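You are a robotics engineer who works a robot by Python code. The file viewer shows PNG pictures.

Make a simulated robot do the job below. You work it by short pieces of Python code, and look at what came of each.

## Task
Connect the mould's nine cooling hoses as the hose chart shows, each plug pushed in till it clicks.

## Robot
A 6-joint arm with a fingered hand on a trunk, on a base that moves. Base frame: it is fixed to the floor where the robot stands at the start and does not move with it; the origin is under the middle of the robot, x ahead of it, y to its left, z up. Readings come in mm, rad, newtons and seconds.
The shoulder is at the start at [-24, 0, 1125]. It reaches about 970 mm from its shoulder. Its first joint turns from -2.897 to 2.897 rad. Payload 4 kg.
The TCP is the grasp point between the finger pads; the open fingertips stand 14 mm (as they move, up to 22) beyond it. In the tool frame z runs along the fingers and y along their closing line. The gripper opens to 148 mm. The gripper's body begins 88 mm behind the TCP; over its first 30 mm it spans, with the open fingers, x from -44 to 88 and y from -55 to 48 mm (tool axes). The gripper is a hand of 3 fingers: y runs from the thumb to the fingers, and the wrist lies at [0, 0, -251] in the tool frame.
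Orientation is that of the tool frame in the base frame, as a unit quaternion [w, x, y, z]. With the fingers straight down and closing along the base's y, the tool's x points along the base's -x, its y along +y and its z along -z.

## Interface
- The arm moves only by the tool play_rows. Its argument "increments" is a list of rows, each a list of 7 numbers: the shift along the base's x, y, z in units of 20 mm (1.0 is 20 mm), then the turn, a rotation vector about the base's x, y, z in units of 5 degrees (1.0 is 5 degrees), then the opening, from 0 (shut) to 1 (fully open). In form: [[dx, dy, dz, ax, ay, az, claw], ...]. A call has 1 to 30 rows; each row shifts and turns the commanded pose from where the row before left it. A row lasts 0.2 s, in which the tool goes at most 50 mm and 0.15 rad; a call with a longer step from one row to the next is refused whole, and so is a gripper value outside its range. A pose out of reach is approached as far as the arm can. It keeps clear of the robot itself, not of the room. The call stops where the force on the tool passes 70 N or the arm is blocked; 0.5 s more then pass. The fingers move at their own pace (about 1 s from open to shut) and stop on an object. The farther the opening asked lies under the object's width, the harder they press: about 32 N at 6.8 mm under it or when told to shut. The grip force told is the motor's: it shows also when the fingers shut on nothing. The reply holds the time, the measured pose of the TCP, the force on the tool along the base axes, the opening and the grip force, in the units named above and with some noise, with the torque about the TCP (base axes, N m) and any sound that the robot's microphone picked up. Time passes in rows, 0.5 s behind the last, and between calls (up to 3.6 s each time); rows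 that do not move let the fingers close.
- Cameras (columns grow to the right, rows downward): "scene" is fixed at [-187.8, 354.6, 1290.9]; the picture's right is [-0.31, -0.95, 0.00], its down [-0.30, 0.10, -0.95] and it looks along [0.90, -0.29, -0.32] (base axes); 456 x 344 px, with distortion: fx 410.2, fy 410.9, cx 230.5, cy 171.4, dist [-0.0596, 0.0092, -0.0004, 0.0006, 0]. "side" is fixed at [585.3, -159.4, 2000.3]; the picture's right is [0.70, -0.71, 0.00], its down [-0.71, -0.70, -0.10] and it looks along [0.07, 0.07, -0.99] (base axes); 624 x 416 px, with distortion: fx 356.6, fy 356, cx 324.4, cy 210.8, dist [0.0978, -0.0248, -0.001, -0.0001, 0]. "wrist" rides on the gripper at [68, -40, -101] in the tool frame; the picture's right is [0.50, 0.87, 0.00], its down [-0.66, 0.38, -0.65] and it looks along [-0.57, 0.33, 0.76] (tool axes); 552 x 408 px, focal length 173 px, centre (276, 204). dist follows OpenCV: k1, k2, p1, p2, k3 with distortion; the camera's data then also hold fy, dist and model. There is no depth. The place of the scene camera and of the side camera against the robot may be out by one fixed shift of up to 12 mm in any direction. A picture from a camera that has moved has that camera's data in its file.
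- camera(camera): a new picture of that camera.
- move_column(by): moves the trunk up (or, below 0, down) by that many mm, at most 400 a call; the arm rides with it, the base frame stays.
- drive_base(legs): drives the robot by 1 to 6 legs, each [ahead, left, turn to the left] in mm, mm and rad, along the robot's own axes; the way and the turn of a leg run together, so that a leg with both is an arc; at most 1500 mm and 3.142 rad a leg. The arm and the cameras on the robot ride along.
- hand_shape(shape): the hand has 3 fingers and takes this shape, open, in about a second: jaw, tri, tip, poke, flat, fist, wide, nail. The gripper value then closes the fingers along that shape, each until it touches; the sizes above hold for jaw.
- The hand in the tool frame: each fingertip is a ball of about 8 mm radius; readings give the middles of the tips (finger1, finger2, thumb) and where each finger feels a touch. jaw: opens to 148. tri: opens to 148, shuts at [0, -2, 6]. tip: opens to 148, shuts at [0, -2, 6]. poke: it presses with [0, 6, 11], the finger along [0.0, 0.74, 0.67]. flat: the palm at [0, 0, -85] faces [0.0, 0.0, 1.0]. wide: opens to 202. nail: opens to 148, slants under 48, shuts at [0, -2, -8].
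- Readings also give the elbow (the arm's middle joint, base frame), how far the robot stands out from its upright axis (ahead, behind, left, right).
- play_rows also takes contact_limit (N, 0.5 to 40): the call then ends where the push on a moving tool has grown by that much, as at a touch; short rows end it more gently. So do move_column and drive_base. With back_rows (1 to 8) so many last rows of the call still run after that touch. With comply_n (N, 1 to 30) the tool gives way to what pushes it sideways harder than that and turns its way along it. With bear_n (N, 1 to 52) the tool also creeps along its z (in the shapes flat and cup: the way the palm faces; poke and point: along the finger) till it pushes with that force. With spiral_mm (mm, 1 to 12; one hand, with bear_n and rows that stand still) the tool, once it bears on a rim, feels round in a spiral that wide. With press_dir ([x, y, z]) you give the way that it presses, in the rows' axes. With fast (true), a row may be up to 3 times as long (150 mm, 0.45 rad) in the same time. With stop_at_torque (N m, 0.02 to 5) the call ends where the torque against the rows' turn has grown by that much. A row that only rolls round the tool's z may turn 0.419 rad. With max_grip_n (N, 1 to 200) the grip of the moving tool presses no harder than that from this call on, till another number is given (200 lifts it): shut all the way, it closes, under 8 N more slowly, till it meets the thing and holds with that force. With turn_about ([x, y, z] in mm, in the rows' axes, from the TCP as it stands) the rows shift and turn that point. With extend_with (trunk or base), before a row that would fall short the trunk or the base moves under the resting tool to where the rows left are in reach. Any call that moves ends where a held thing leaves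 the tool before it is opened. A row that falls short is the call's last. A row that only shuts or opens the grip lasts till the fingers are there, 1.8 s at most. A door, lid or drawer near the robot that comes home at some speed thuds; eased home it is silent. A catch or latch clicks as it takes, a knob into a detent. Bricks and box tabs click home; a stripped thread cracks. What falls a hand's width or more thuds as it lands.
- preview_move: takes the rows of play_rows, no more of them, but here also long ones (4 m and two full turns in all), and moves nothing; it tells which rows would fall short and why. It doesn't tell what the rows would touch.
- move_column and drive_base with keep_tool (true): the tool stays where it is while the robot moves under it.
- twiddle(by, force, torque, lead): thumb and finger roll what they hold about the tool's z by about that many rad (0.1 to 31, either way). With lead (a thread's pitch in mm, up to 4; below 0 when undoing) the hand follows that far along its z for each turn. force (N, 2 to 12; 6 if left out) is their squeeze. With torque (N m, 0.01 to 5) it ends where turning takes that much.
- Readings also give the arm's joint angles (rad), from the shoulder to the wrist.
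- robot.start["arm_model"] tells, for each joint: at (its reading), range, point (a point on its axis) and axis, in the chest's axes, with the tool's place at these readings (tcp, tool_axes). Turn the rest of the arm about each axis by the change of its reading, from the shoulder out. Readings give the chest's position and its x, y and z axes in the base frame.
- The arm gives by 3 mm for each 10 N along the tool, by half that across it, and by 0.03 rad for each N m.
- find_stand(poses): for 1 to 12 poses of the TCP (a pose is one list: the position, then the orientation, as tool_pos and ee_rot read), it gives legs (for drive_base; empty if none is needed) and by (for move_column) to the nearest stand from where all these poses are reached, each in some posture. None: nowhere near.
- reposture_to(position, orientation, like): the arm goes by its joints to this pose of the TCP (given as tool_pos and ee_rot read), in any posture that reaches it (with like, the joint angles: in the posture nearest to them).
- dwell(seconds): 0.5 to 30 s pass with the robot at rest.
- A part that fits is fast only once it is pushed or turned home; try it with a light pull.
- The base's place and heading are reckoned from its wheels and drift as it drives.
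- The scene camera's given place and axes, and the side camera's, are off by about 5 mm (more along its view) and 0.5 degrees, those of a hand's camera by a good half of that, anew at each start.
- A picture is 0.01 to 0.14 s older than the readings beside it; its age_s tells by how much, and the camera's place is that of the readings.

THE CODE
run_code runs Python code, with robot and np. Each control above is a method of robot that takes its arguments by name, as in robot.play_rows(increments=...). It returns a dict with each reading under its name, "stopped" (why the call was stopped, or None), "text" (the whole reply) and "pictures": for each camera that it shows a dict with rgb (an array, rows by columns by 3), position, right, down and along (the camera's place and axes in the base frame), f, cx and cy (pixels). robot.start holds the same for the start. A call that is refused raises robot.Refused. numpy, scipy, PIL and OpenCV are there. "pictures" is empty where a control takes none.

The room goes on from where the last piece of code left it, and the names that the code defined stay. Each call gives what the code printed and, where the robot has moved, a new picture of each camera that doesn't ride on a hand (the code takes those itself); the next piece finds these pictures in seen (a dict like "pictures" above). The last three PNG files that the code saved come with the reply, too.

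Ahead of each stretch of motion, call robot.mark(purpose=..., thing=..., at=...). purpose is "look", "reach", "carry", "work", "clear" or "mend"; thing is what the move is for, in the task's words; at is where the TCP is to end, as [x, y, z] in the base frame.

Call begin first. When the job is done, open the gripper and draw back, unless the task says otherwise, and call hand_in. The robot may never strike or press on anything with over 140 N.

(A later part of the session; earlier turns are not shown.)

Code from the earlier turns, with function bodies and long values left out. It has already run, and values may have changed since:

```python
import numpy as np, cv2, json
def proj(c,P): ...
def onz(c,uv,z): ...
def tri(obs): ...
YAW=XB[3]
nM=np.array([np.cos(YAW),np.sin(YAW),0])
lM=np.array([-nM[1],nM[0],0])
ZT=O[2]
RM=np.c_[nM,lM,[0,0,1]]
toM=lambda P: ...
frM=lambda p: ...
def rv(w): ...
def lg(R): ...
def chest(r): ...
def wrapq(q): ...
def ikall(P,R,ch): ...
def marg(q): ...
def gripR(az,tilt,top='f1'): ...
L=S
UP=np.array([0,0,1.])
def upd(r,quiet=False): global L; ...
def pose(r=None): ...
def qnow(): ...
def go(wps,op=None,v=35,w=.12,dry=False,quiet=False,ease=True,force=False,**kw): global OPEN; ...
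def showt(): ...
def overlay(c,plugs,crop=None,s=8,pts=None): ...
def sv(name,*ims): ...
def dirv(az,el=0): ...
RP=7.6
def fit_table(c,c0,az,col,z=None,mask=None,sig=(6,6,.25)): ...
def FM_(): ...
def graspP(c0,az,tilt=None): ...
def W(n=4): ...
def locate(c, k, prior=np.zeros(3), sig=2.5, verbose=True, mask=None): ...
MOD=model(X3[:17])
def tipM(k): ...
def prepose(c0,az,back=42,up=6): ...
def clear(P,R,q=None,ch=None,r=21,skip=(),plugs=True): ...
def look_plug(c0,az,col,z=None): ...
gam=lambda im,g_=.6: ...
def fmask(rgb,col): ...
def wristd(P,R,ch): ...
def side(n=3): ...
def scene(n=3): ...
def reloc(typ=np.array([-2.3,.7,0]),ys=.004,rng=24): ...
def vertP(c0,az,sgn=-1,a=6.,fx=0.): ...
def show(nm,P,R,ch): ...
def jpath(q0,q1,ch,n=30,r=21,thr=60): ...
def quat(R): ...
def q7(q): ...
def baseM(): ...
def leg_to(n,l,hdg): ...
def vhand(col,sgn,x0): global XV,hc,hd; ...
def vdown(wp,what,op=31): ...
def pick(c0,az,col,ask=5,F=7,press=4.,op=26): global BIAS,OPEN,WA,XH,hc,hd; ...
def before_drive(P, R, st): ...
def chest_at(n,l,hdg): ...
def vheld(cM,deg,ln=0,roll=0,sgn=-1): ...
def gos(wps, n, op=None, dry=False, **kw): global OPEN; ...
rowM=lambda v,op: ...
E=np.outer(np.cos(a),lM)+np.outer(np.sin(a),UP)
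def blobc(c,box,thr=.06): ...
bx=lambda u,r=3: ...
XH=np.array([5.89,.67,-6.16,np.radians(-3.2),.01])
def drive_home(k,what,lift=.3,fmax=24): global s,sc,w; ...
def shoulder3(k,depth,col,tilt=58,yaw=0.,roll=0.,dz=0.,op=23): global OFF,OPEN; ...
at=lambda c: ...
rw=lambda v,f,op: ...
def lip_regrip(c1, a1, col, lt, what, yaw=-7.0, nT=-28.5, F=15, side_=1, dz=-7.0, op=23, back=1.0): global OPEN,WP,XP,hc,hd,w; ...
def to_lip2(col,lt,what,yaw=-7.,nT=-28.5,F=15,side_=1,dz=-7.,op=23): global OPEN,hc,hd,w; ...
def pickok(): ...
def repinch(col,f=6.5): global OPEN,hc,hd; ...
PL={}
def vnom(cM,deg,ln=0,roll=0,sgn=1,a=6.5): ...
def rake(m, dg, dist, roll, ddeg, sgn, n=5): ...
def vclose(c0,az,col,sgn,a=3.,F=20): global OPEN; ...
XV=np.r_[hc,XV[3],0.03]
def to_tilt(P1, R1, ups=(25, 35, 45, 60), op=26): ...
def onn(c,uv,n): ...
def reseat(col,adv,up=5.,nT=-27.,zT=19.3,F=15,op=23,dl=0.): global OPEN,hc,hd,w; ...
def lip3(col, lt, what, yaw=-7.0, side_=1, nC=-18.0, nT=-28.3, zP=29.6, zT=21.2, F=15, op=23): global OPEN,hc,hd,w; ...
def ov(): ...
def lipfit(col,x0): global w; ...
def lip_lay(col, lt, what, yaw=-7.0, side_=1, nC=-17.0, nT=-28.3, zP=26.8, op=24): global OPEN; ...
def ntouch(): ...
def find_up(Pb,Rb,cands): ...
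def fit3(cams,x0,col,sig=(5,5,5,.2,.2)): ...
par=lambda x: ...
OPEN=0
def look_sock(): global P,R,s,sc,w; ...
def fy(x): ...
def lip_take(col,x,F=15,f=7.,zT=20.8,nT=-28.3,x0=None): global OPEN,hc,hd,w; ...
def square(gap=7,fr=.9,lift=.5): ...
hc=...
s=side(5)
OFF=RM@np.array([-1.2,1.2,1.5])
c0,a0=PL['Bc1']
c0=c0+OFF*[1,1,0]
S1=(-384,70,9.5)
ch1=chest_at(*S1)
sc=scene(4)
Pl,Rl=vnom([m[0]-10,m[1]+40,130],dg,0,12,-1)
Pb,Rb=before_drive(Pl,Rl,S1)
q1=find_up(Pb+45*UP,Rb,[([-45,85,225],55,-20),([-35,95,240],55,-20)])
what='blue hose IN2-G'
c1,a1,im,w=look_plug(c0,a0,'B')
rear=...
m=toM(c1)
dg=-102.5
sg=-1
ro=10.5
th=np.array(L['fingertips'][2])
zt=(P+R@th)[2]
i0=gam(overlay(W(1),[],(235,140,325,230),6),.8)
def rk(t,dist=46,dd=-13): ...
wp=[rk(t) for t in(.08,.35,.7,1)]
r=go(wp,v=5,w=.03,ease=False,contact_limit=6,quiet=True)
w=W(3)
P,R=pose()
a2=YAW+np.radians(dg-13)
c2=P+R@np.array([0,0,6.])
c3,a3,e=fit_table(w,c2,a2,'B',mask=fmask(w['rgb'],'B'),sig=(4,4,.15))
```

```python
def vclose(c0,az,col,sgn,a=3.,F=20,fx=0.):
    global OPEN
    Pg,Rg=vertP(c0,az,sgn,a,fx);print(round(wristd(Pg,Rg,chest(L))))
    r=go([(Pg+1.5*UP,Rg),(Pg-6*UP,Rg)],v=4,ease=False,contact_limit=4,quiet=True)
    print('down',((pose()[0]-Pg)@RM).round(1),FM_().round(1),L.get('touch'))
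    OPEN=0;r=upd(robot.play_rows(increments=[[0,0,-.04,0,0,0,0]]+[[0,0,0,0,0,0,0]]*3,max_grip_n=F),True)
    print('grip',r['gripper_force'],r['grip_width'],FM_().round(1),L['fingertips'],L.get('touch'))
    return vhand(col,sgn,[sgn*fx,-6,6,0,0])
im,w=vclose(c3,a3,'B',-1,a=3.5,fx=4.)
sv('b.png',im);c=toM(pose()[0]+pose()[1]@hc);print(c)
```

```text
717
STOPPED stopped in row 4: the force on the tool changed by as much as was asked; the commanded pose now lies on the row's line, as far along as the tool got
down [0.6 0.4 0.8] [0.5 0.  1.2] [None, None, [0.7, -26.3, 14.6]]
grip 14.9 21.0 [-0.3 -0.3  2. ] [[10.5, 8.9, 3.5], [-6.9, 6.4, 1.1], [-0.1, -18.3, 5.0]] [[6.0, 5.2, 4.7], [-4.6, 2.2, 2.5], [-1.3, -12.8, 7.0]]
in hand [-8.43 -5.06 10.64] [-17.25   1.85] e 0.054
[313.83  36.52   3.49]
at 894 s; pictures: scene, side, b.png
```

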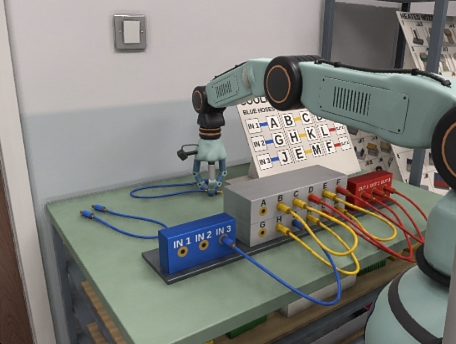

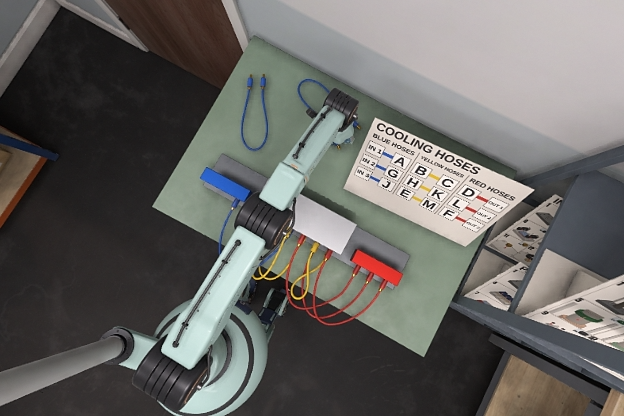

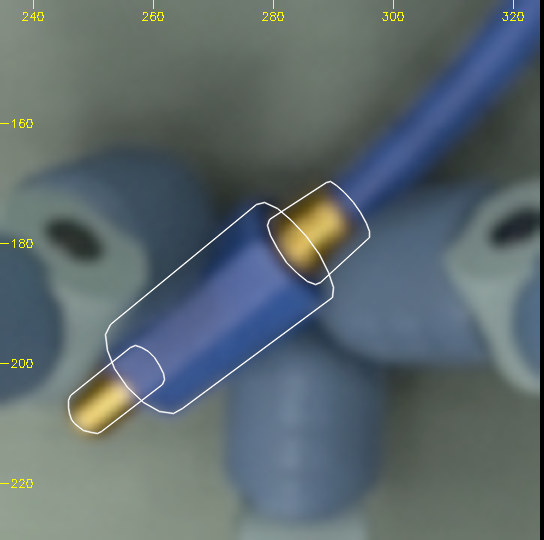

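```python
hc=np.array([-5.4,-7.0,5.8]);XV=np.r_[hc,XV[3],0.02];hd=np.array([-np.cos(XV[3]),np.sin(XV[3]),-.02]);hd/=np.linalg.norm(hd)
c=toM(pose()[0]+pose()[1]@hc);d_=np.degrees(wrapq(np.arctan2(*(pose()[1]@hd)[[1,0]])-YAW));print(c,d_)
robot.mark(purpose='carry',thing=what+' to the front of the mould',at=list(map(float,frM([-62,163,20]))))
t0=np.array(L['fingertips'])
r=go([vheld([c[0]-12,c[1]+10,55],d_+7,8)],v=14,quiet=True);print(r['gripper_force'],r['grip_width'],L['fingertips'],L.get('touch'))
i0=gam(overlay(W(1),[],(235,140,325,230),6),.8);sv('b.png',i0)
if ntouch()==3 and np.abs(np.array(L['fingertips'])-t0).max()<2 and r['gripper_force']<17.5:
    wp=[vheld([265,105,190],-98,24),vheld([240,135,340],-55,32),vheld([218,130,490],-14,32)]
    r=gos(wp,28);print(r['stopped'],r['gripper_force'],r['grip_width'],L['fingertips'],L.get('touch'))
    sv('b.png',i0,gam(overlay(W(1),[],(235,140,325,230),6),.8))
```

```text
[313.51  40.1    8.33] -134.64630277413573
Traceback (most recent call last):
  File "code366", line 5, in <module>
    r=go([vheld([c[0]-12,c[1]+10,55],d_+7,8)],v=14,quiet=True);print(r['gripper_force'],r['grip_width'],L['fingertips'],L.get('touch'))
  File "code8", line 47, in go
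    if not ok and not force:raise Exception('path not ok')
                            ^^^^^^^^^^^^^^^^^^^^^^^^^^^^^^
Exception: path not ok
at 894 s; pictures: none, as the robot has not moved
```

```python
wp0=[vheld([c[0]-6,c[1]+3,25],d_+2,0),vheld([c[0]-30,c[1]+14,58],d_+10,6)]
wp=[vheld([240,100,190],-92,22),vheld([228,130,340],-52,32),vheld([215,130,490],-14,32)]
print([round(wristd(*p,chest(L))) for p in wp0+wp])
r=go(wp0,v=14,quiet=True);print(r['gripper_force'],r['grip_width'],L['fingertips'],L.get('touch'))
i0=gam(overlay(W(1),[],(235,140,325,230),6),.8);sv('b.png',i0)
if ntouch()==3 and np.abs(np.array(L['fingertips'])-t0).max()<2 and r['gripper_force']<17.5:
    r=gos(wp,29);print(r['stopped'],r['gripper_force'],r['grip_width'],L['fingertips'],L.get('touch'))
    sv('b.png',i0,gam(overlay(W(1),[],(235,140,325,230),6),.8))
```

```text
[710, 701, 666, 617, 624]
13.7 18.5 [[10.5, 8.9, 3.5], [-4.7, 7.4, 1.3], [0.3, -18.5, 5.8]] [[5.8, 4.7, 4.9], [-3.9, 3.5, 3.9], [-1.1, -13.1, 5.9]]
at 895 s; pictures: scene, side, b.png
```

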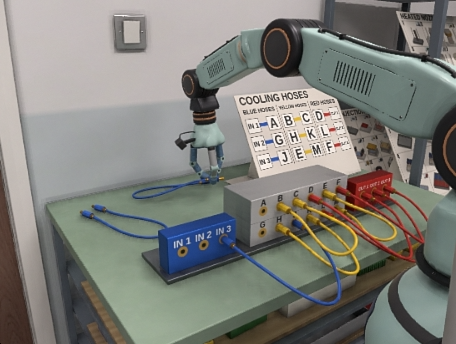

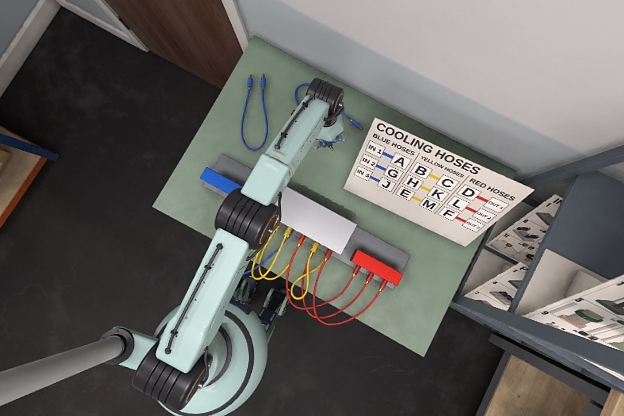

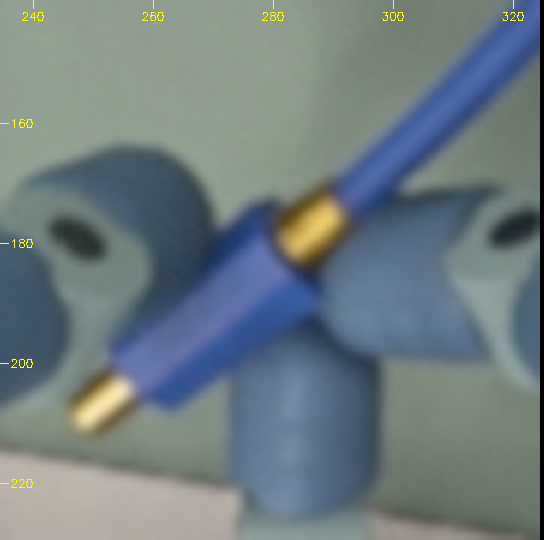

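```python
def gripmarks(uvs):
    w=W(2);return np.array([blobc(w,bx(np.array(u),7) if 0 else (int(u[0])-7,int(u[1])-7,int(u[0])+8,int(u[1])+8),.06) for u in uvs])
g0=gripmarks([(249.5,207),(286.5,177.5)]);print(g0.round(1))
if np.abs(g0-[(249.5,207),(286.5,177.5)]).max()<1.5:
    r=gos(wp,29);print(r['stopped'],r['gripper_force'],r['grip_width'],L['fingertips'],L.get('touch'));print(gripmarks(g0).round(1))
    sv('b.png',i0,gam(overlay(W(1),[],(235,140,325,230),6),.8))
```

```text
[[250.7 206.9]
 [286.4 177.4]]
rows 29 ikerr 0.0002 margin 0.68 maxstep 0.13 minJ6 1.08 qend [-0.05  0.2   1.28 -0.27  1.1  -1.35]
clear {}
None 14.4 18.4 [[10.5, 8.9, 3.5], [-5.0, 6.8, 1.3], [-0.1, -17.2, 5.8]] [[4.3, 5.0, 3.7], [-4.1, 3.6, 4.1], [-0.7, -12.9, 5.8]]
[[250.9 207.9]
 [285.9 177.9]]
at 901 s; pictures: scene, side, b.png
```

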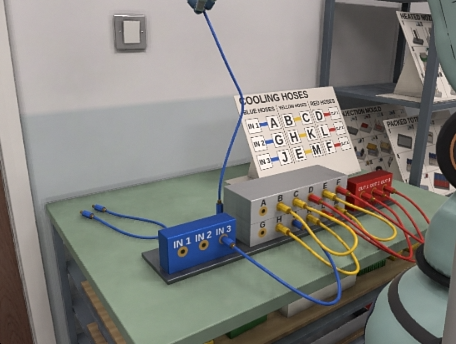

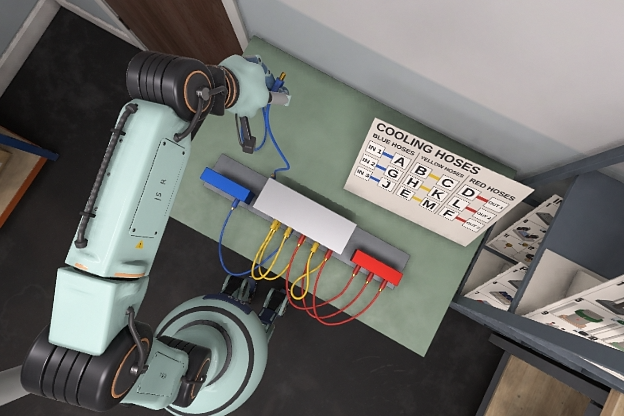

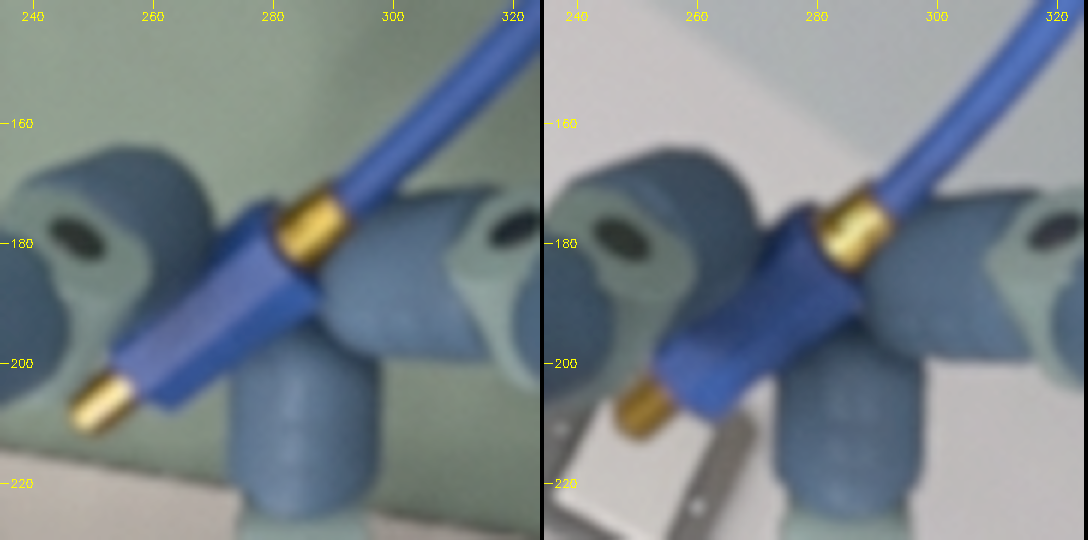

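```python
S2=(-600,215,9.3)
Pf,Rf=vheld([0,250,597],0,32);Pb,Rb=before_drive(Pf,Rf,S2);print(toM(Pb));show('pre',Pb,Rb,chest(L))
P,R=pose()
r=gos([(P*.5+Pb*.5+RM@np.array([6,6,10]),rv(lg(Rb@R.T)*.5)@R),(Pb,Rb)],11)
assert r is not None and not r['stopped'];print(gripmarks(g0).round(1))
r=upd(robot.drive_base(legs=[leg_to(*S2)]),True);print(r['stopped'],baseM(),toM(pose()[0]+pose()[1]@hc),r['gripper_force'],r['grip_width'],L['fingertips']);print(gripmarks(g0).round(1))
ims=[]
for i in range(3):
    sc=scene(1);s=side(1);ims+= [np.vstack([gam(overlay(sc,[],(165,160,275,250),5),.8),gam(overlay(s,[],(150,170,260,260),5),.8)])]
sv('b.png',*ims)
```

```text
[206.03 105.69 598.09]
pre d 687 [([0.09, 0.27, 0.85, -0.03, 1.39, -1.8], np.float64(0.62)), ([0.09, 0.27, 0.85, 3.11, -1.39, 1.34], np.float64(-0.24))]
rows 11 ikerr 0.0002 margin 0.62 maxstep 0.08 minJ6 1.09 qend [ 0.09  0.27  0.85 -0.03  1.39 -1.8 ]
clear {}
[[251.1 208.1]
 [286.2 177.7]]
None [-595.82  215.73    9.18] [  4.72 245.87 595.91] 14.1 18.2 [[10.5, 8.9, 3.5], [-5.1, 7.4, 1.9], [-0.8, -17.7, 6.4]]
[[250.9 208.5]
 [286.2 177.9]]
at 911 s; pictures: scene, side, b.png
```

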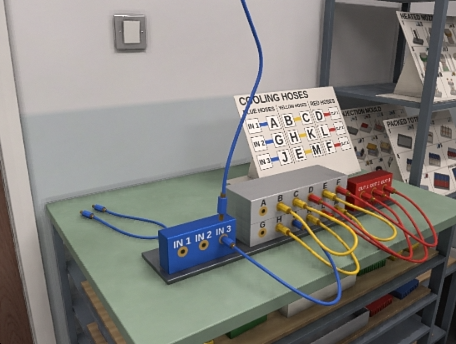

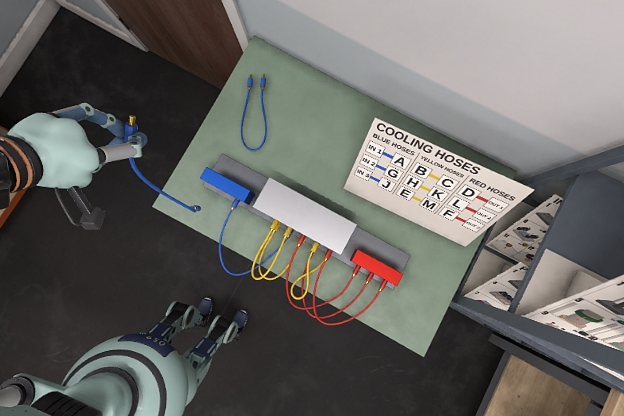

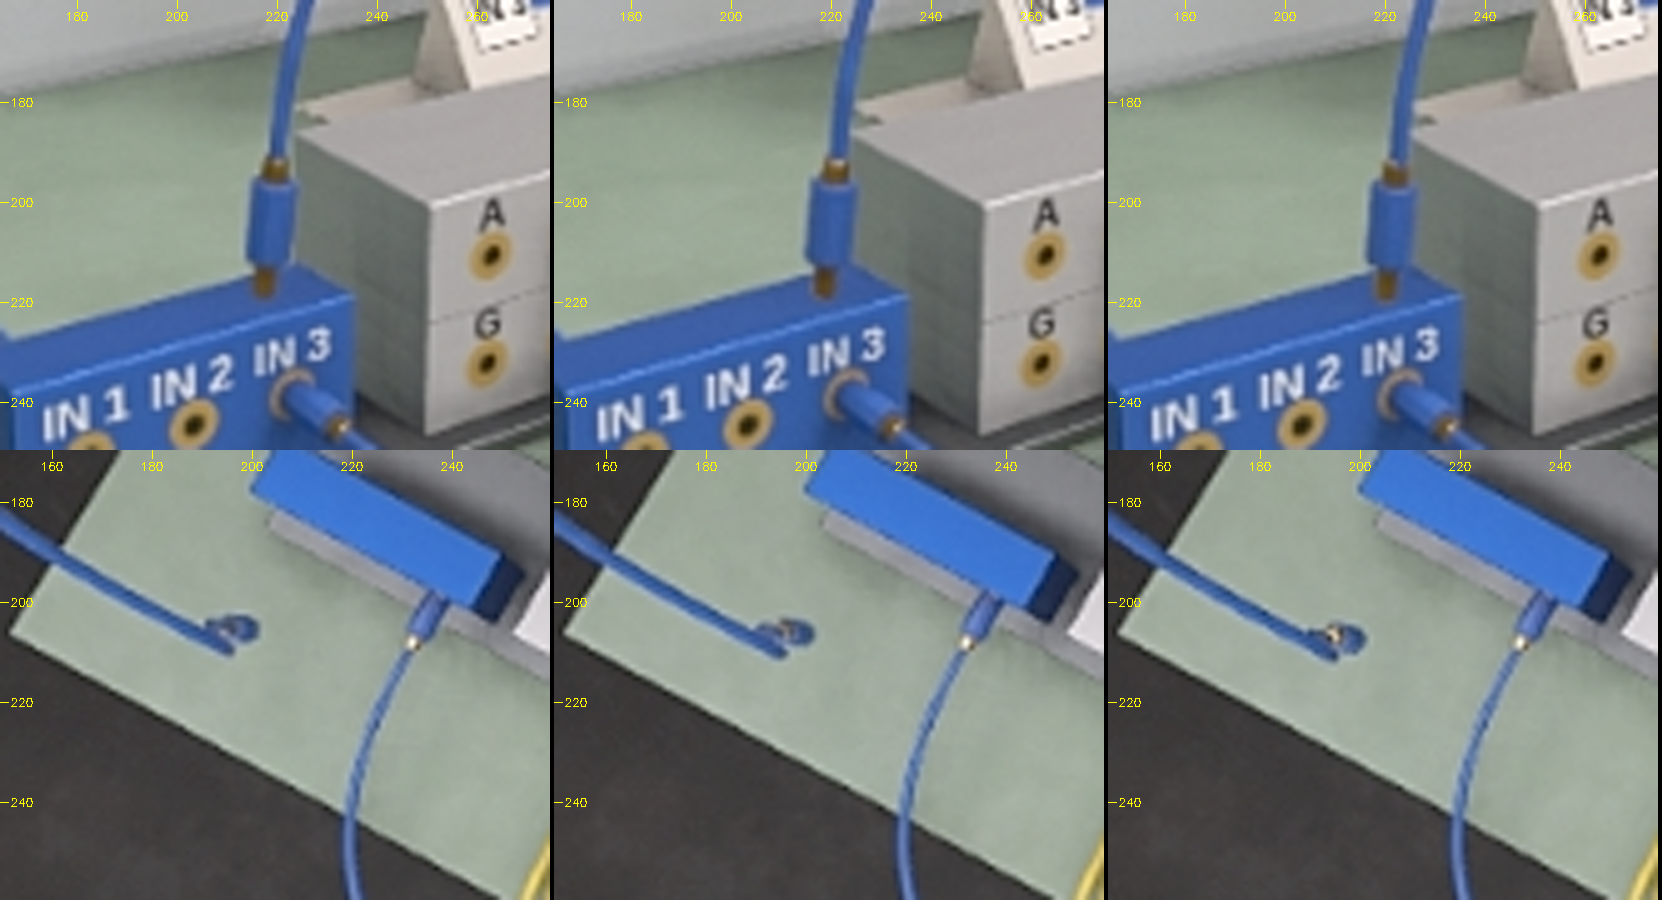

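```python
T_,res=tri([(sc,(220.3,219.5)),(s,(200,207.3))]);print(toM(T_),res)
wp=[vheld([-12,245,505],0,32),vheld([-13,244,458],0,31),vheld([-6,240,420],0,28),vheld([-6,212,325],0,18)]
r=go(wp,v=16,quiet=True);print(r['stopped'],r['gripper_force'],r['grip_width'],gripmarks(g0).round(1).tolist())
sc=scene(1);s=side(1);i0=gam(overlay(s,[],(160,155,280,295),5),.8)
assert not r['stopped']
wp=[vheld([-44,182,180],0,8),vheld([-62,167,62],2,2)]
r=go(wp,v=18,quiet=True);print(r['stopped'],r['gripper_force'],r['grip_width'],gripmarks(g0).round(1).tolist())
sc=scene(1);s=side(1)
sv('b.png',i0,gam(overlay(s,[],(160,155,280,295),5),.8),gam(overlay(sc,[],(150,180,370,344),3),.8))
```

```text
[-73.44 266.36 131.18] [array([-0.5, -0.1]), array([0.1, 0.3])]
None 14.7 18.0 [[250.9, 208.2], [285.8, 177.3]]
None 14.0 19.0 [[250.7, 208.6], [285.8, 177.1]]
at 920 s; pictures: scene, side, b.png
```

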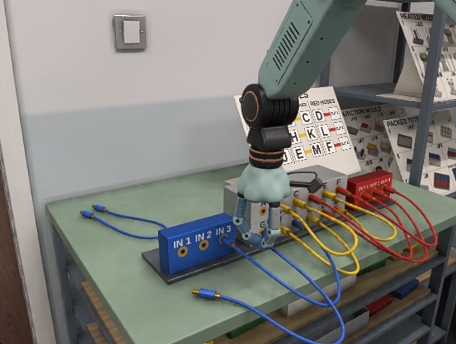

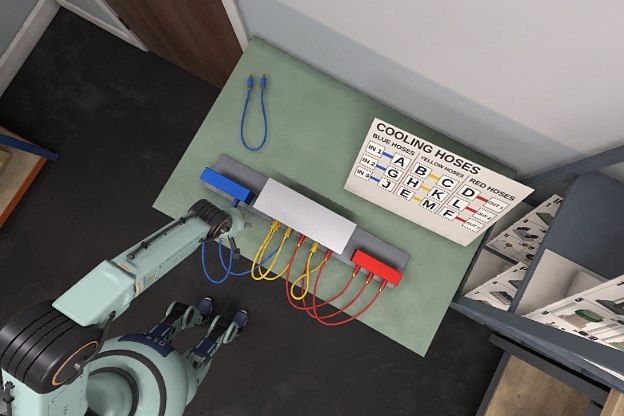

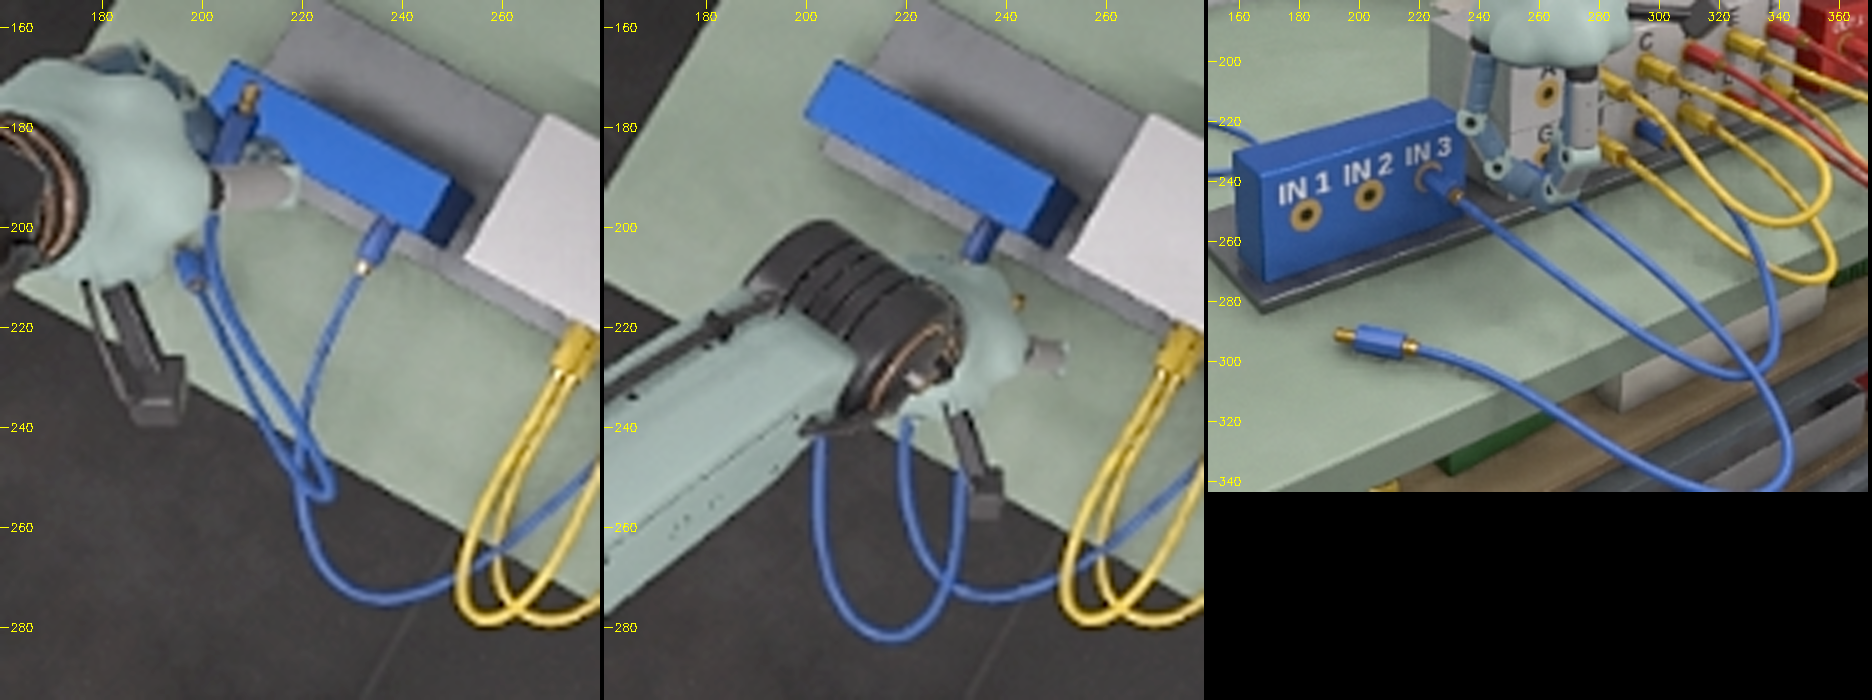

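```python
r=vdown([vheld([-60,160,20],6,0)],what,op=33)
c0=frM([-60,160,RP]);c1,a1,im,w=look_plug(c0,YAW+np.radians(6),'B');ims=[im]
s=side(3);sc=scene(3);ims.append(gam(overlay(s,[],(170,175,290,295),5),.8))
P1,R1=prepose(c1,a1,38,8);ch=chest(L);q0=qnow()
for u in (35,45,60):
    q1=[q for q in ikall(P1+u*UP-4*nM,R1,ch) if q[4]<0][0];print(u,q0,q1,end=' ');b=jpath(q0,q1,ch,thr=35)
sv('b.png',*ims)
```

```text
STOPPED stopped in row 5: the force on the tool changed by as much as was asked; the commanded pose now lies on the row's line, as far along as the tool got
plug at [-60.19 158.06   8.58] [ 0.04 -0.22  1.4 ]
wrist fit M [-58.74 156.28   7.6 ] dir 6.2 moved [ 1.3 -3.7  0. ] err 0.177 dP [ 0.14 -2.02  0.52]
35 [ 0.26  0.62  1.71  0.03  0.73 -2.1 ] [ 0.42  0.57  2.41 -0.42 -0.79  1.13] dev 58 sink 33 clear {'mould': (15.5, 'sph16', 'row7'), 'blue': (30.4, 'sph14', 'row4'), 'table': (31.1, 'sph21', 'row18'), 'plugH': (27.2, 'sph10', 'row16'), 'plugB': (8.2, 'sph14', 'row16')}
45 [ 0.26  0.62  1.71  0.03  0.73 -2.1 ] [ 0.42  0.54  2.42 -0.43 -0.77  1.15] dev 58 sink 31 clear {'mould': (15.8, 'sph16', 'row7'), 'blue': (31.3, 'sph14', 'row4'), 'plugH': (31.0, 'sph10', 'row16'), 'plugB': (8.4, 'sph13', 'row17')}
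60 [ 0.26  0.62  1.71  0.03  0.73 -2.1 ] [ 0.42  0.49  2.42 -0.45 -0.73  1.18] dev 55 sink 22 clear {'mould': (17.1, 'sph16', 'row7'), 'blue': (32.7, 'sph14', 'row3'), 'plugB': (9.6, 'sph13', 'row16')}
at 926 s; pictures: scene, side, b.png
```

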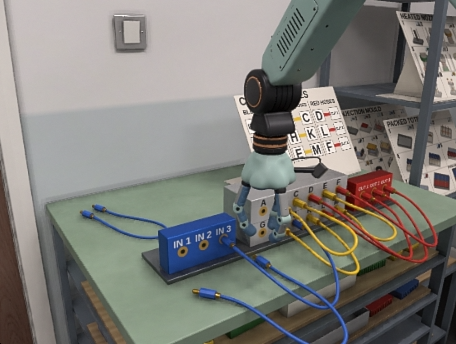

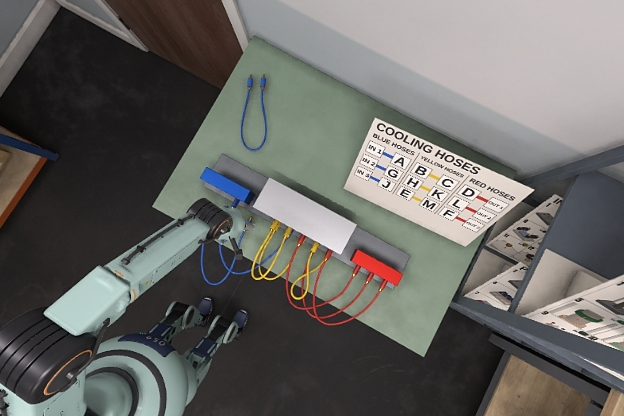

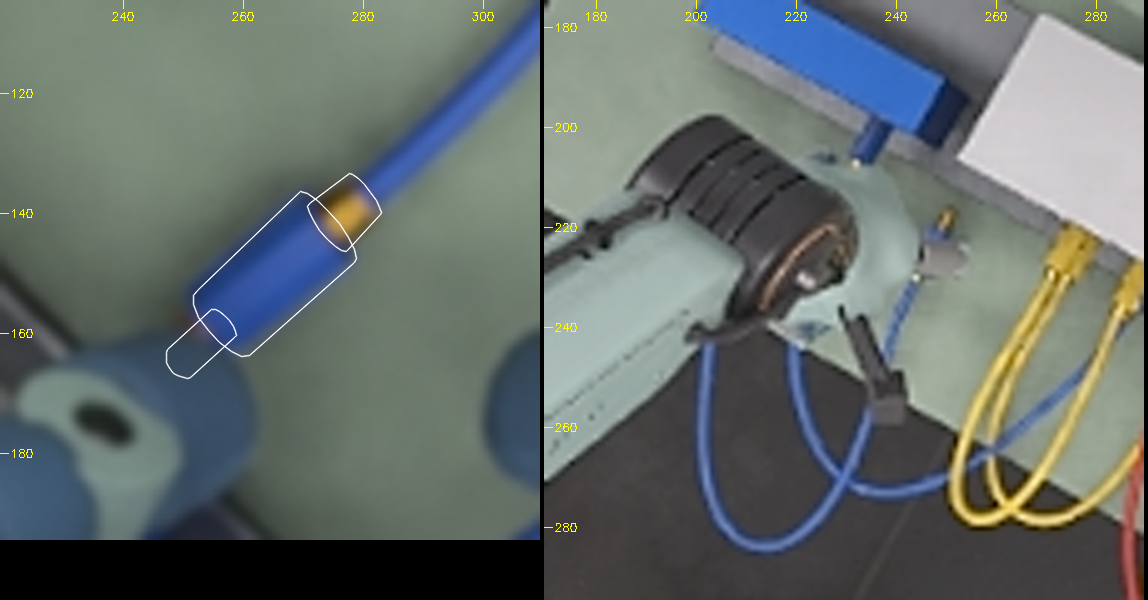

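```python
def to_tilt2(P1,R1,cands,op=26,mn=18):
    ch=chest(L);q0=qnow()
    for d,dy in cands:
        Pm=P1+RM@np.array(d,float);Rm=rv(UP*np.radians(dy))@R1;q1=[q for q in ikall(Pm,Rm,ch) if q[4]<0][0];print(d,dy,round(marg(q1),2),end=' ');b=jpath(q0,q1,ch,thr=30)
        if b['table'][0]>27 and min(v[0] for k_,v in b.items() if k_!='mould')>mn and b['mould'][0]>14 and marg(q1)>.04:break
    else:raise Exception('no way')
    r=upd(robot.reposture_to(position=list(map(float,Pm)),orientation=quat(Rm),like=q7(q1)),True);print(r['stopped'],qnow(),toM(pose()[0]),FM_())
    return go([(P1,R1)],op=op/148,v=18,quiet=True)
robot.mark(purpose='reach',thing=what+', plug for G',at=list(map(float,graspP(c1,a1)[0])))
r=to_tilt2(P1,R1,[([0,8,55],-7),([0,14,60],-10),([0,20,70],-14)])
w=reloc()
c1,a1,im,w=look_plug(c1,a1,'B')
OFF=locate(w,'G',RM@np.array([-2.3,.7,1.]))
edge=np.array([frM([-14.5,l_,7.5])+OFF for l_ in range(110,220,10)]+[frM([n_,181.5,7.5])+OFF for n_ in range(0,38,6)])
sv('b.png',im,gam(overlay(w,[],(220,40,420,220),4,np.vstack([proj(w,edge)]+[proj(w,MOD[j]+OFF+10.7*E) for j in('IN2','G','A')])),.6))
```

```text
[0, 8, 55] -7 0.13 dev 35 sink 26 clear {'mould': (17.1, 'sph16', 'row8'), 'blue': (27.6, 'sph14', 'row5')}
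None [ 0.32  0.5   2.43 -0.19 -0.73  1.11] [-93.64 161.82 106.23] [0.75 0.4  0.9 ]
['A'] shift M [-0.26 -0.97  1.  ] yaw deg 0.00 res 0.0 sd yaw 0.23
wrist fit M [-62.9  159.15   7.6 ] dir 0.6 moved [-2.1  1.2  0. ] err 0.120 dP [ 0.57 -1.94  1.69]
rings [('A', [0.7, 1.0], np.float64(10.14), 38)] off M [-2.3  0.7  1. ] res 0.0 dP [ 0.57 -1.94  1.69]
at 931 s; pictures: scene, side, b.png
```

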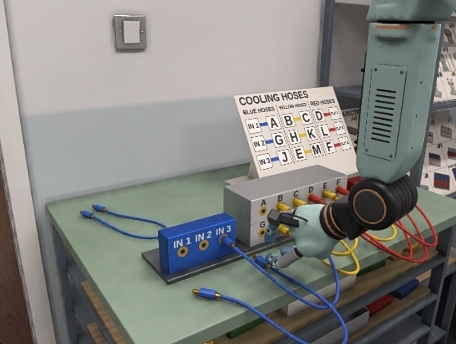

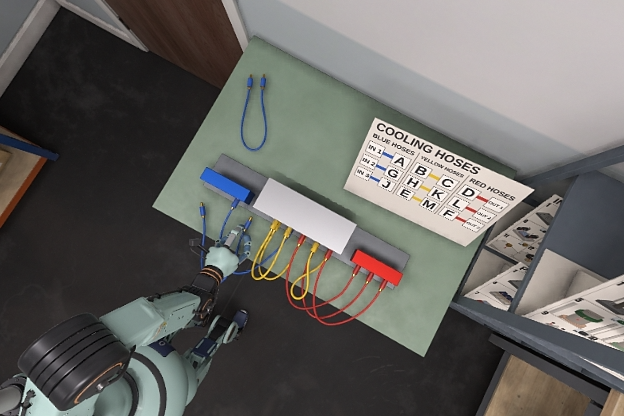

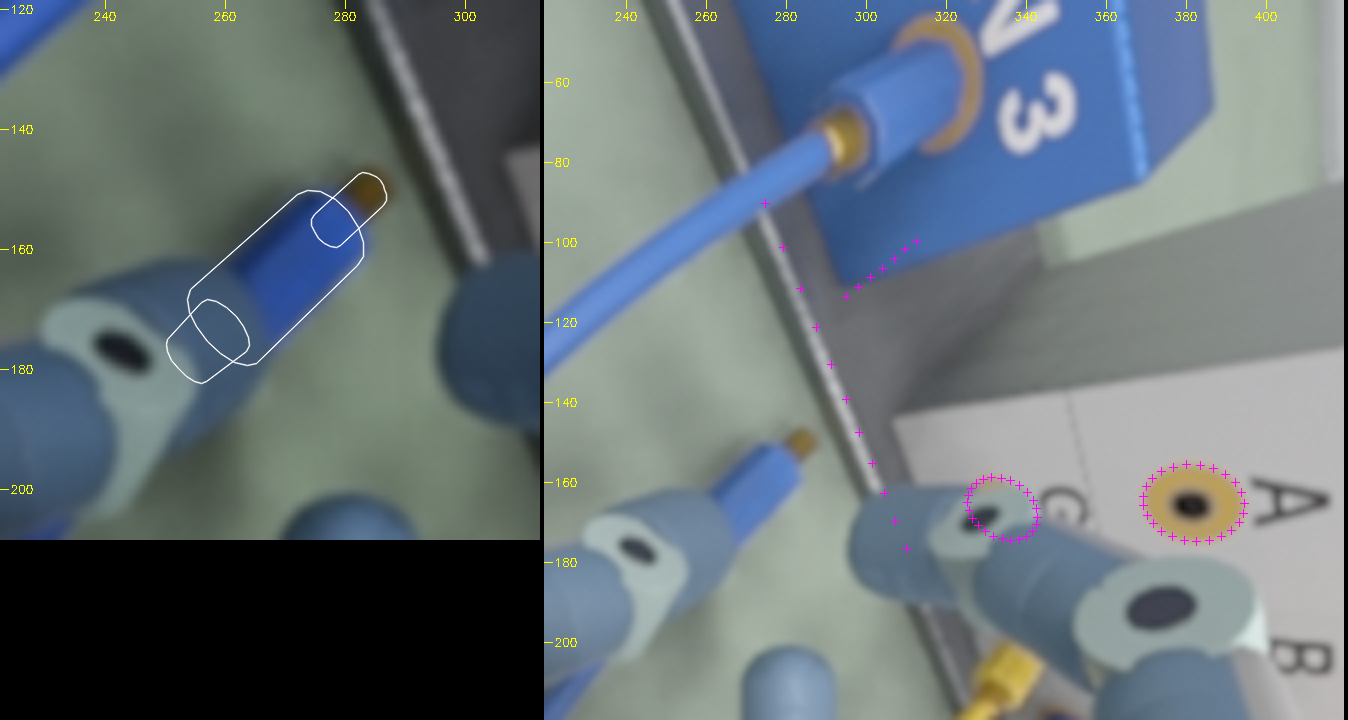

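```python
OFF=RM@np.array([-2.8,.7,1.])
im=pick(c1-1.*dirv(a1)-.7*lM,YAW+np.radians(3.5),'B',F=5,ask=6.5,press=2.5);ims=[im]
if ntouch()>=2 and 5<XH[0]<12.5 and abs(XH[2]+10)<3.5 and abs(XH[3])<.2:
    o,i_=lip_lay('B',164.,what,yaw=4.,side_=0,nC=-18.,nT=-28.8,zP=27.);ims+=i_
    if o and o[0][0]>-23 and o[0][3]<.25 and o[1]<.16:ims=ims[1:]+[lip_take('B',o[0],F=15,f=8.,nT=-28.3)]
else:print('CHECK pick')
sv('a.png',*ims)
```

```text
STOPPED stopped in row 5: the force on the tool changed by as much as was asked; the commanded pose now lies on the row's line, as far along as the tool got
down: TCP-Pg [-0.1 -1.3  1.8] F [-0.  -0.4  2.6]
tips(f,s,h) [[17.6, -0.5, 12.4], [-2.5, 17.6, -12.1], [-2.7, -17.5, -11.0]] touch [None, None, [1.8, -16.6, -21.6]]
grip 4.9 11.7 [-0.1 -0.3  0.9] None tcp z 19.3
tips(f,s,h) [[8.7, -0.2, 3.7], [-0.1, 15.6, -8.5], [0.2, -11.9, -9.1]] touch [[11.6, 1.7, -1.8], [1.3, 9.3, -9.2], [0.3, -5.7, -9.9]]
in hand [ 10.03   0.8  -11.59] yaw,pitch [0.31 0.4 ] tip [ 37.53   0.95 -11.4 ] alts [(0.172, 0.4)] res [-3.05 -4.16]
at lip None [-28.5 162.4  26.8] [-1.2  0.7  6. ]
tips(f,s,h) [[9.3, 0.3, 4.9], [1.9, 15.5, -7.5], [0.3, -11.0, -8.2]] touch [[12.2, 0.2, -2.6], [1.6, 8.5, -9.3], [0.2, -6.0, -9.5]]
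CHECK lip
at 937 s; pictures: scene, side, a.png
```

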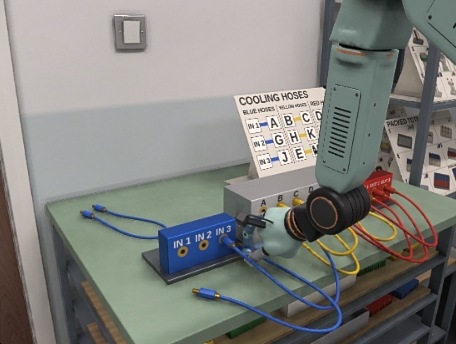

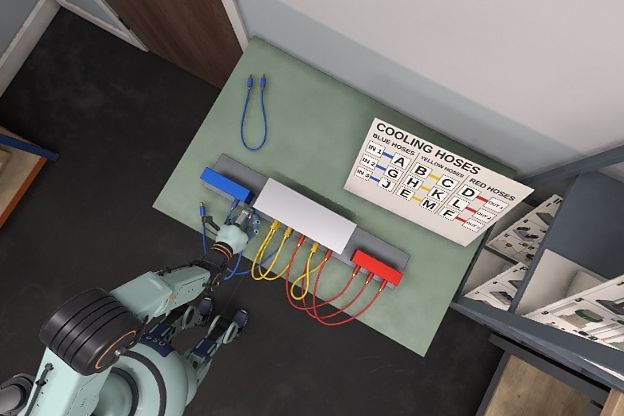

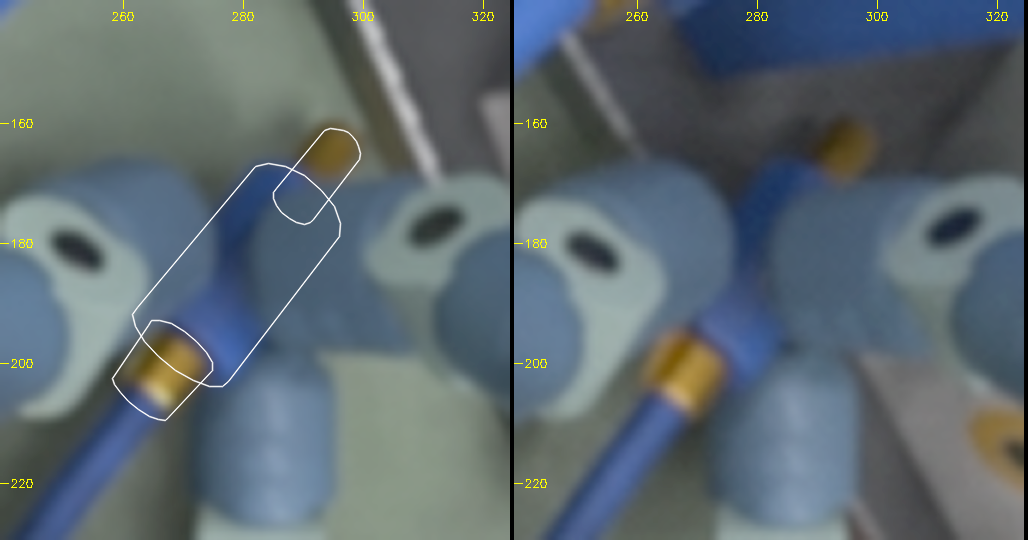

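```python
P,R=pose();m=toM(P);robot.mark(purpose='reach',thing=what+', firm grip on the plug at the lip',at=list(map(float,P-6*UP)))
OPEN=24/148;r=upd(robot.play_rows(increments=[rowM([0,0,0],OPEN),rowM([0,0,0.01],OPEN)]),True);print('open',toM(pose()[0]).round(1),FM_().round(1));showt()
x,e,i2=lipfit('B',[m[0]+10,m[1],np.radians(4)]);ims=[i2]
if x[0]>-23 and x[3]<.25 and e<.16:ims.append(lip_take('B',x,F=15,f=8.,nT=-28.3))
sv('a.png',*ims)
```

```text
open [-28.2 162.3  27.3] [0.3 0.1 0.6]
tips(f,s,h) [[16.8, 0.4, 10.5], [-1.6, 17.8, -10.6], [-1.5, -17.7, -11.4]] touch []
on lip: centre [-18.3 161.5  16. ] yaw,pitch [5.  7.6] [0.1, 0.1, 0.726]
take [-0.1 -1.6 -6.5]
regrip None 15.1 17.5 [-4.  -1.5  4.6] [-28.  161.2  20.8]
tips(f,s,h) [[15.5, 0.3, 9.6], [-0.4, 12.9, -5.4], [-0.3, -11.2, -8.4]] touch [[17.0, 0.9, 3.6], [0.9, 7.0, -4.5], [0.8, -7.1, -5.1]]
in hand [10.63  0.64 -4.26] yaw,pitch [ 1.14 -8.28] tip [37.84  1.18 -8.23] alts [(0.087, -8.3), (0.088, -8.8)] res [ 1.36 -2.34]
centre [-17.1 161.5  17.3] axis [ 0.99  0.07 -0.07]
at 940 s; pictures: scene, side, a.png
```

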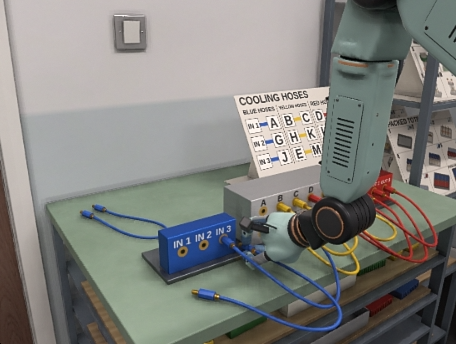

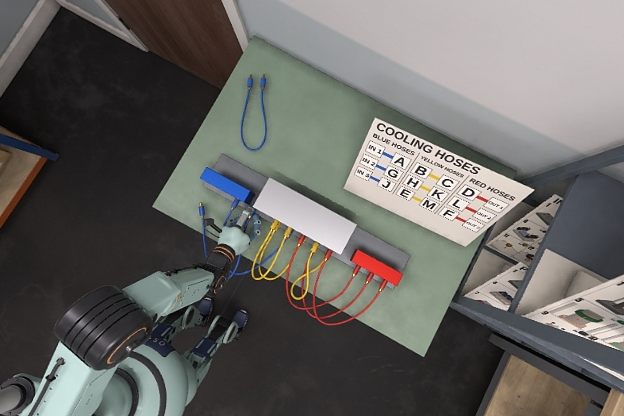

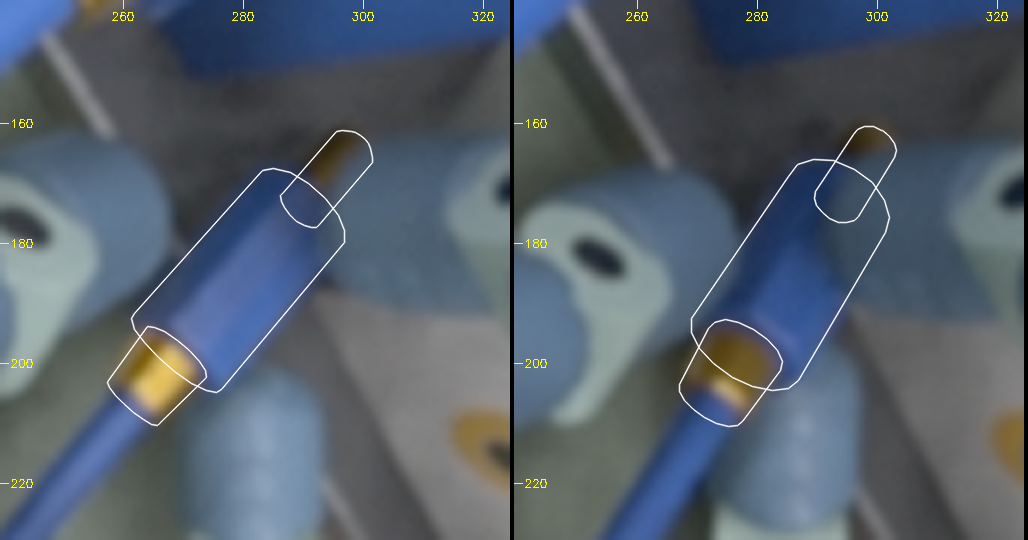

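```python
import inspect
import dis
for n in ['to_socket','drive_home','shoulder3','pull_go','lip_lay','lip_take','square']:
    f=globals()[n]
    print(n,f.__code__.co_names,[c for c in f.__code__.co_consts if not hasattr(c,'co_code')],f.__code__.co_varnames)
P,R=pose()
print(toM(P),hc,hd,OFF,MOD['G'],tipM('G'))
w=W(4);s=side(3);sc=scene(3)
sv('a.png',w['rgb'])
import cv2
sv('b.png',cv2.resize(sc['rgb'],None,fx=2,fy=2,interpolation=cv2.INTER_CUBIC))
sv('c.png',cv2.resize(s['rgb'],None,fx=2,fy=2,interpolation=cv2.INTER_CUBIC))
```

```text
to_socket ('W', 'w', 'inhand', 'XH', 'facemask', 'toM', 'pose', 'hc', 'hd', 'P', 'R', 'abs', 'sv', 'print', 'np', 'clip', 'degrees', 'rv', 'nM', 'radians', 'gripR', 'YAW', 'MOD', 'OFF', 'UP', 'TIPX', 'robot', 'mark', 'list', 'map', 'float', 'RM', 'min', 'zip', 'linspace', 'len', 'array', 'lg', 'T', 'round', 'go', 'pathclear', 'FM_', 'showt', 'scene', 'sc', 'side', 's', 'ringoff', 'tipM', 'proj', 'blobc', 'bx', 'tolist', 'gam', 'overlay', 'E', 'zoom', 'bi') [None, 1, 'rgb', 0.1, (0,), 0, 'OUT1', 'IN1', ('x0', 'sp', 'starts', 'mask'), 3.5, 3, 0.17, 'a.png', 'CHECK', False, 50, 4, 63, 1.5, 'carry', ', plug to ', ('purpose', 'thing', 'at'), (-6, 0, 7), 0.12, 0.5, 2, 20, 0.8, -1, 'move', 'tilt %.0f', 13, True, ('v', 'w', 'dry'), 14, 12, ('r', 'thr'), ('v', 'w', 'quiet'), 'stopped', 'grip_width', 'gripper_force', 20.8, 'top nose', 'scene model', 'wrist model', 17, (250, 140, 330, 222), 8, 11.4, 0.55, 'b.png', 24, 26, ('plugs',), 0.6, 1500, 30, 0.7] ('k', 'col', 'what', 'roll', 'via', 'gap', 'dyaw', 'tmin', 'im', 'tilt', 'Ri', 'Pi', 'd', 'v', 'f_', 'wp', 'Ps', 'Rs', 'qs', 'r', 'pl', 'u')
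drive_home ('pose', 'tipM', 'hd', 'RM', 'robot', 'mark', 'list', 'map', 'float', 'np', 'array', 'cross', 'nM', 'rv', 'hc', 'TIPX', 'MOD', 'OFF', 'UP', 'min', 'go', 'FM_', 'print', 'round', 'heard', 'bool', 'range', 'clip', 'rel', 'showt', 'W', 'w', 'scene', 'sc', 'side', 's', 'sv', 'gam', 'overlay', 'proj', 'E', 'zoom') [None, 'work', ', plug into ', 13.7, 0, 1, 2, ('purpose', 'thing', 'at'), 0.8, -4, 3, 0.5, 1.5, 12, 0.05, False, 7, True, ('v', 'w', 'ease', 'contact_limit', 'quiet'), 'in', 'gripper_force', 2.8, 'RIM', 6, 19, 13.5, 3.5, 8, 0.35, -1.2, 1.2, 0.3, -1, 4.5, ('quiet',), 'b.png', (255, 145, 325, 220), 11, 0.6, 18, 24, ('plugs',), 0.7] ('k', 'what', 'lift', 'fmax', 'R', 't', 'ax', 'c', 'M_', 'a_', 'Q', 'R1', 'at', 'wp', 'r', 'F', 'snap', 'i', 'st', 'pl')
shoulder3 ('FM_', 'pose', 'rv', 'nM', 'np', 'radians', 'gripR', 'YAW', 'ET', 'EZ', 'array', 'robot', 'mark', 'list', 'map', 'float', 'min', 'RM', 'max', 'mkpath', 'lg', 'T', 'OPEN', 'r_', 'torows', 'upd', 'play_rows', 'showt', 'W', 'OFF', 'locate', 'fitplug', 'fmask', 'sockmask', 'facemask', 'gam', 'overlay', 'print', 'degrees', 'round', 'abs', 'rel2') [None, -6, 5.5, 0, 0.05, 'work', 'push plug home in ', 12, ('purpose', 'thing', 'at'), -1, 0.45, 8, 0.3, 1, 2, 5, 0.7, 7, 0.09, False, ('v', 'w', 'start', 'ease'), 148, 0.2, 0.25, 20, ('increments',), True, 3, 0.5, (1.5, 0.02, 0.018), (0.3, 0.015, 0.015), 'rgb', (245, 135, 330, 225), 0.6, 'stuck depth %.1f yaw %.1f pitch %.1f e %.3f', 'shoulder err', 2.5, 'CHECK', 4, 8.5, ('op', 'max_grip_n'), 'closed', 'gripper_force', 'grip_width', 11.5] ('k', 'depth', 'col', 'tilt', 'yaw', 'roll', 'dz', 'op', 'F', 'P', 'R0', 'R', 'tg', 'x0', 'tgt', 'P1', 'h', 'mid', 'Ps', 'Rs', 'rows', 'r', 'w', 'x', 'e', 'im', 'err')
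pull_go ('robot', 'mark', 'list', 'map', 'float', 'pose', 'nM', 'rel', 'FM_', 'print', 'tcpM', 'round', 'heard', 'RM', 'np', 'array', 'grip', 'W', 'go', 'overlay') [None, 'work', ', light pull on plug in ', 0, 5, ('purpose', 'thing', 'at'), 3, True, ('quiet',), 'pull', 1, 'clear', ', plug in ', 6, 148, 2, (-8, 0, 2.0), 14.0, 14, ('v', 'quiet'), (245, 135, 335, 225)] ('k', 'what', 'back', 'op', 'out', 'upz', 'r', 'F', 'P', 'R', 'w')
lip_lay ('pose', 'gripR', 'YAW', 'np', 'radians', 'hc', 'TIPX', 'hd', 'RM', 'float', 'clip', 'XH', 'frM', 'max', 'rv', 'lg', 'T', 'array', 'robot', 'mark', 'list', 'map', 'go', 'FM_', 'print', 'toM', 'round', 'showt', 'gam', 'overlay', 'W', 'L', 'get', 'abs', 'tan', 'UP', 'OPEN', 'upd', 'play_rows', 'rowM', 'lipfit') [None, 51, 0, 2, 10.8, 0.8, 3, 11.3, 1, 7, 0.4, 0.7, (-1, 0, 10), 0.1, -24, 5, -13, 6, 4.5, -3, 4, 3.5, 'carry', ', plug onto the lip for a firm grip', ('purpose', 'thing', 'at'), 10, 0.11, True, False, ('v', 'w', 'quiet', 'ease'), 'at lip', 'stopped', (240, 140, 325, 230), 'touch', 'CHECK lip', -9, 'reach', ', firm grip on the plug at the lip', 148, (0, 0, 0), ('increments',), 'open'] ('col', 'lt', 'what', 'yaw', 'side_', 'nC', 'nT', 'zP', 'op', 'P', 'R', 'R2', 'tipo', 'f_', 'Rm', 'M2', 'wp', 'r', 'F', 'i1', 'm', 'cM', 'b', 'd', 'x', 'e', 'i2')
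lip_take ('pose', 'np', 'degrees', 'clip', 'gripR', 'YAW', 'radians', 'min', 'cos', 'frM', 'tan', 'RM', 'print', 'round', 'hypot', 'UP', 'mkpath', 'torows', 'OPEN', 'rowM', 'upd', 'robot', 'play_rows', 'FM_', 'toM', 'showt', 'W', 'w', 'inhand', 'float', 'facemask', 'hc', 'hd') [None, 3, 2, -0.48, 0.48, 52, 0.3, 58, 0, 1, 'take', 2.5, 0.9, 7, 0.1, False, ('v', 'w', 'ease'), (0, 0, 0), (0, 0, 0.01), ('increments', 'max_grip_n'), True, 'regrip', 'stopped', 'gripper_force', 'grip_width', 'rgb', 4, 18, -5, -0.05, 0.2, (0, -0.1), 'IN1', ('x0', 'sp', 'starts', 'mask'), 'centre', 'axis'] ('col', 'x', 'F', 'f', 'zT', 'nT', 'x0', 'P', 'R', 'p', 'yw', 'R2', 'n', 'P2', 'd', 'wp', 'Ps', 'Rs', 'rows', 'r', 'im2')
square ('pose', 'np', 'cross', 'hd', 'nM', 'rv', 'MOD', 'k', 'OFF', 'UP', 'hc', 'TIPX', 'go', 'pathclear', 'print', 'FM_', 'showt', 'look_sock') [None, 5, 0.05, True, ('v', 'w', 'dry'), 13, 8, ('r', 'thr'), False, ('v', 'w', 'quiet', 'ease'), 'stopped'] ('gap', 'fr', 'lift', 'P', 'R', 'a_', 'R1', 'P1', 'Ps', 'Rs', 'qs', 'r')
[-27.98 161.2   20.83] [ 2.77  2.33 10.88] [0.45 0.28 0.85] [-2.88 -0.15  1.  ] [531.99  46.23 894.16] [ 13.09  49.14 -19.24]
at 940 s; pictures: a.png, b.png, c.png
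```

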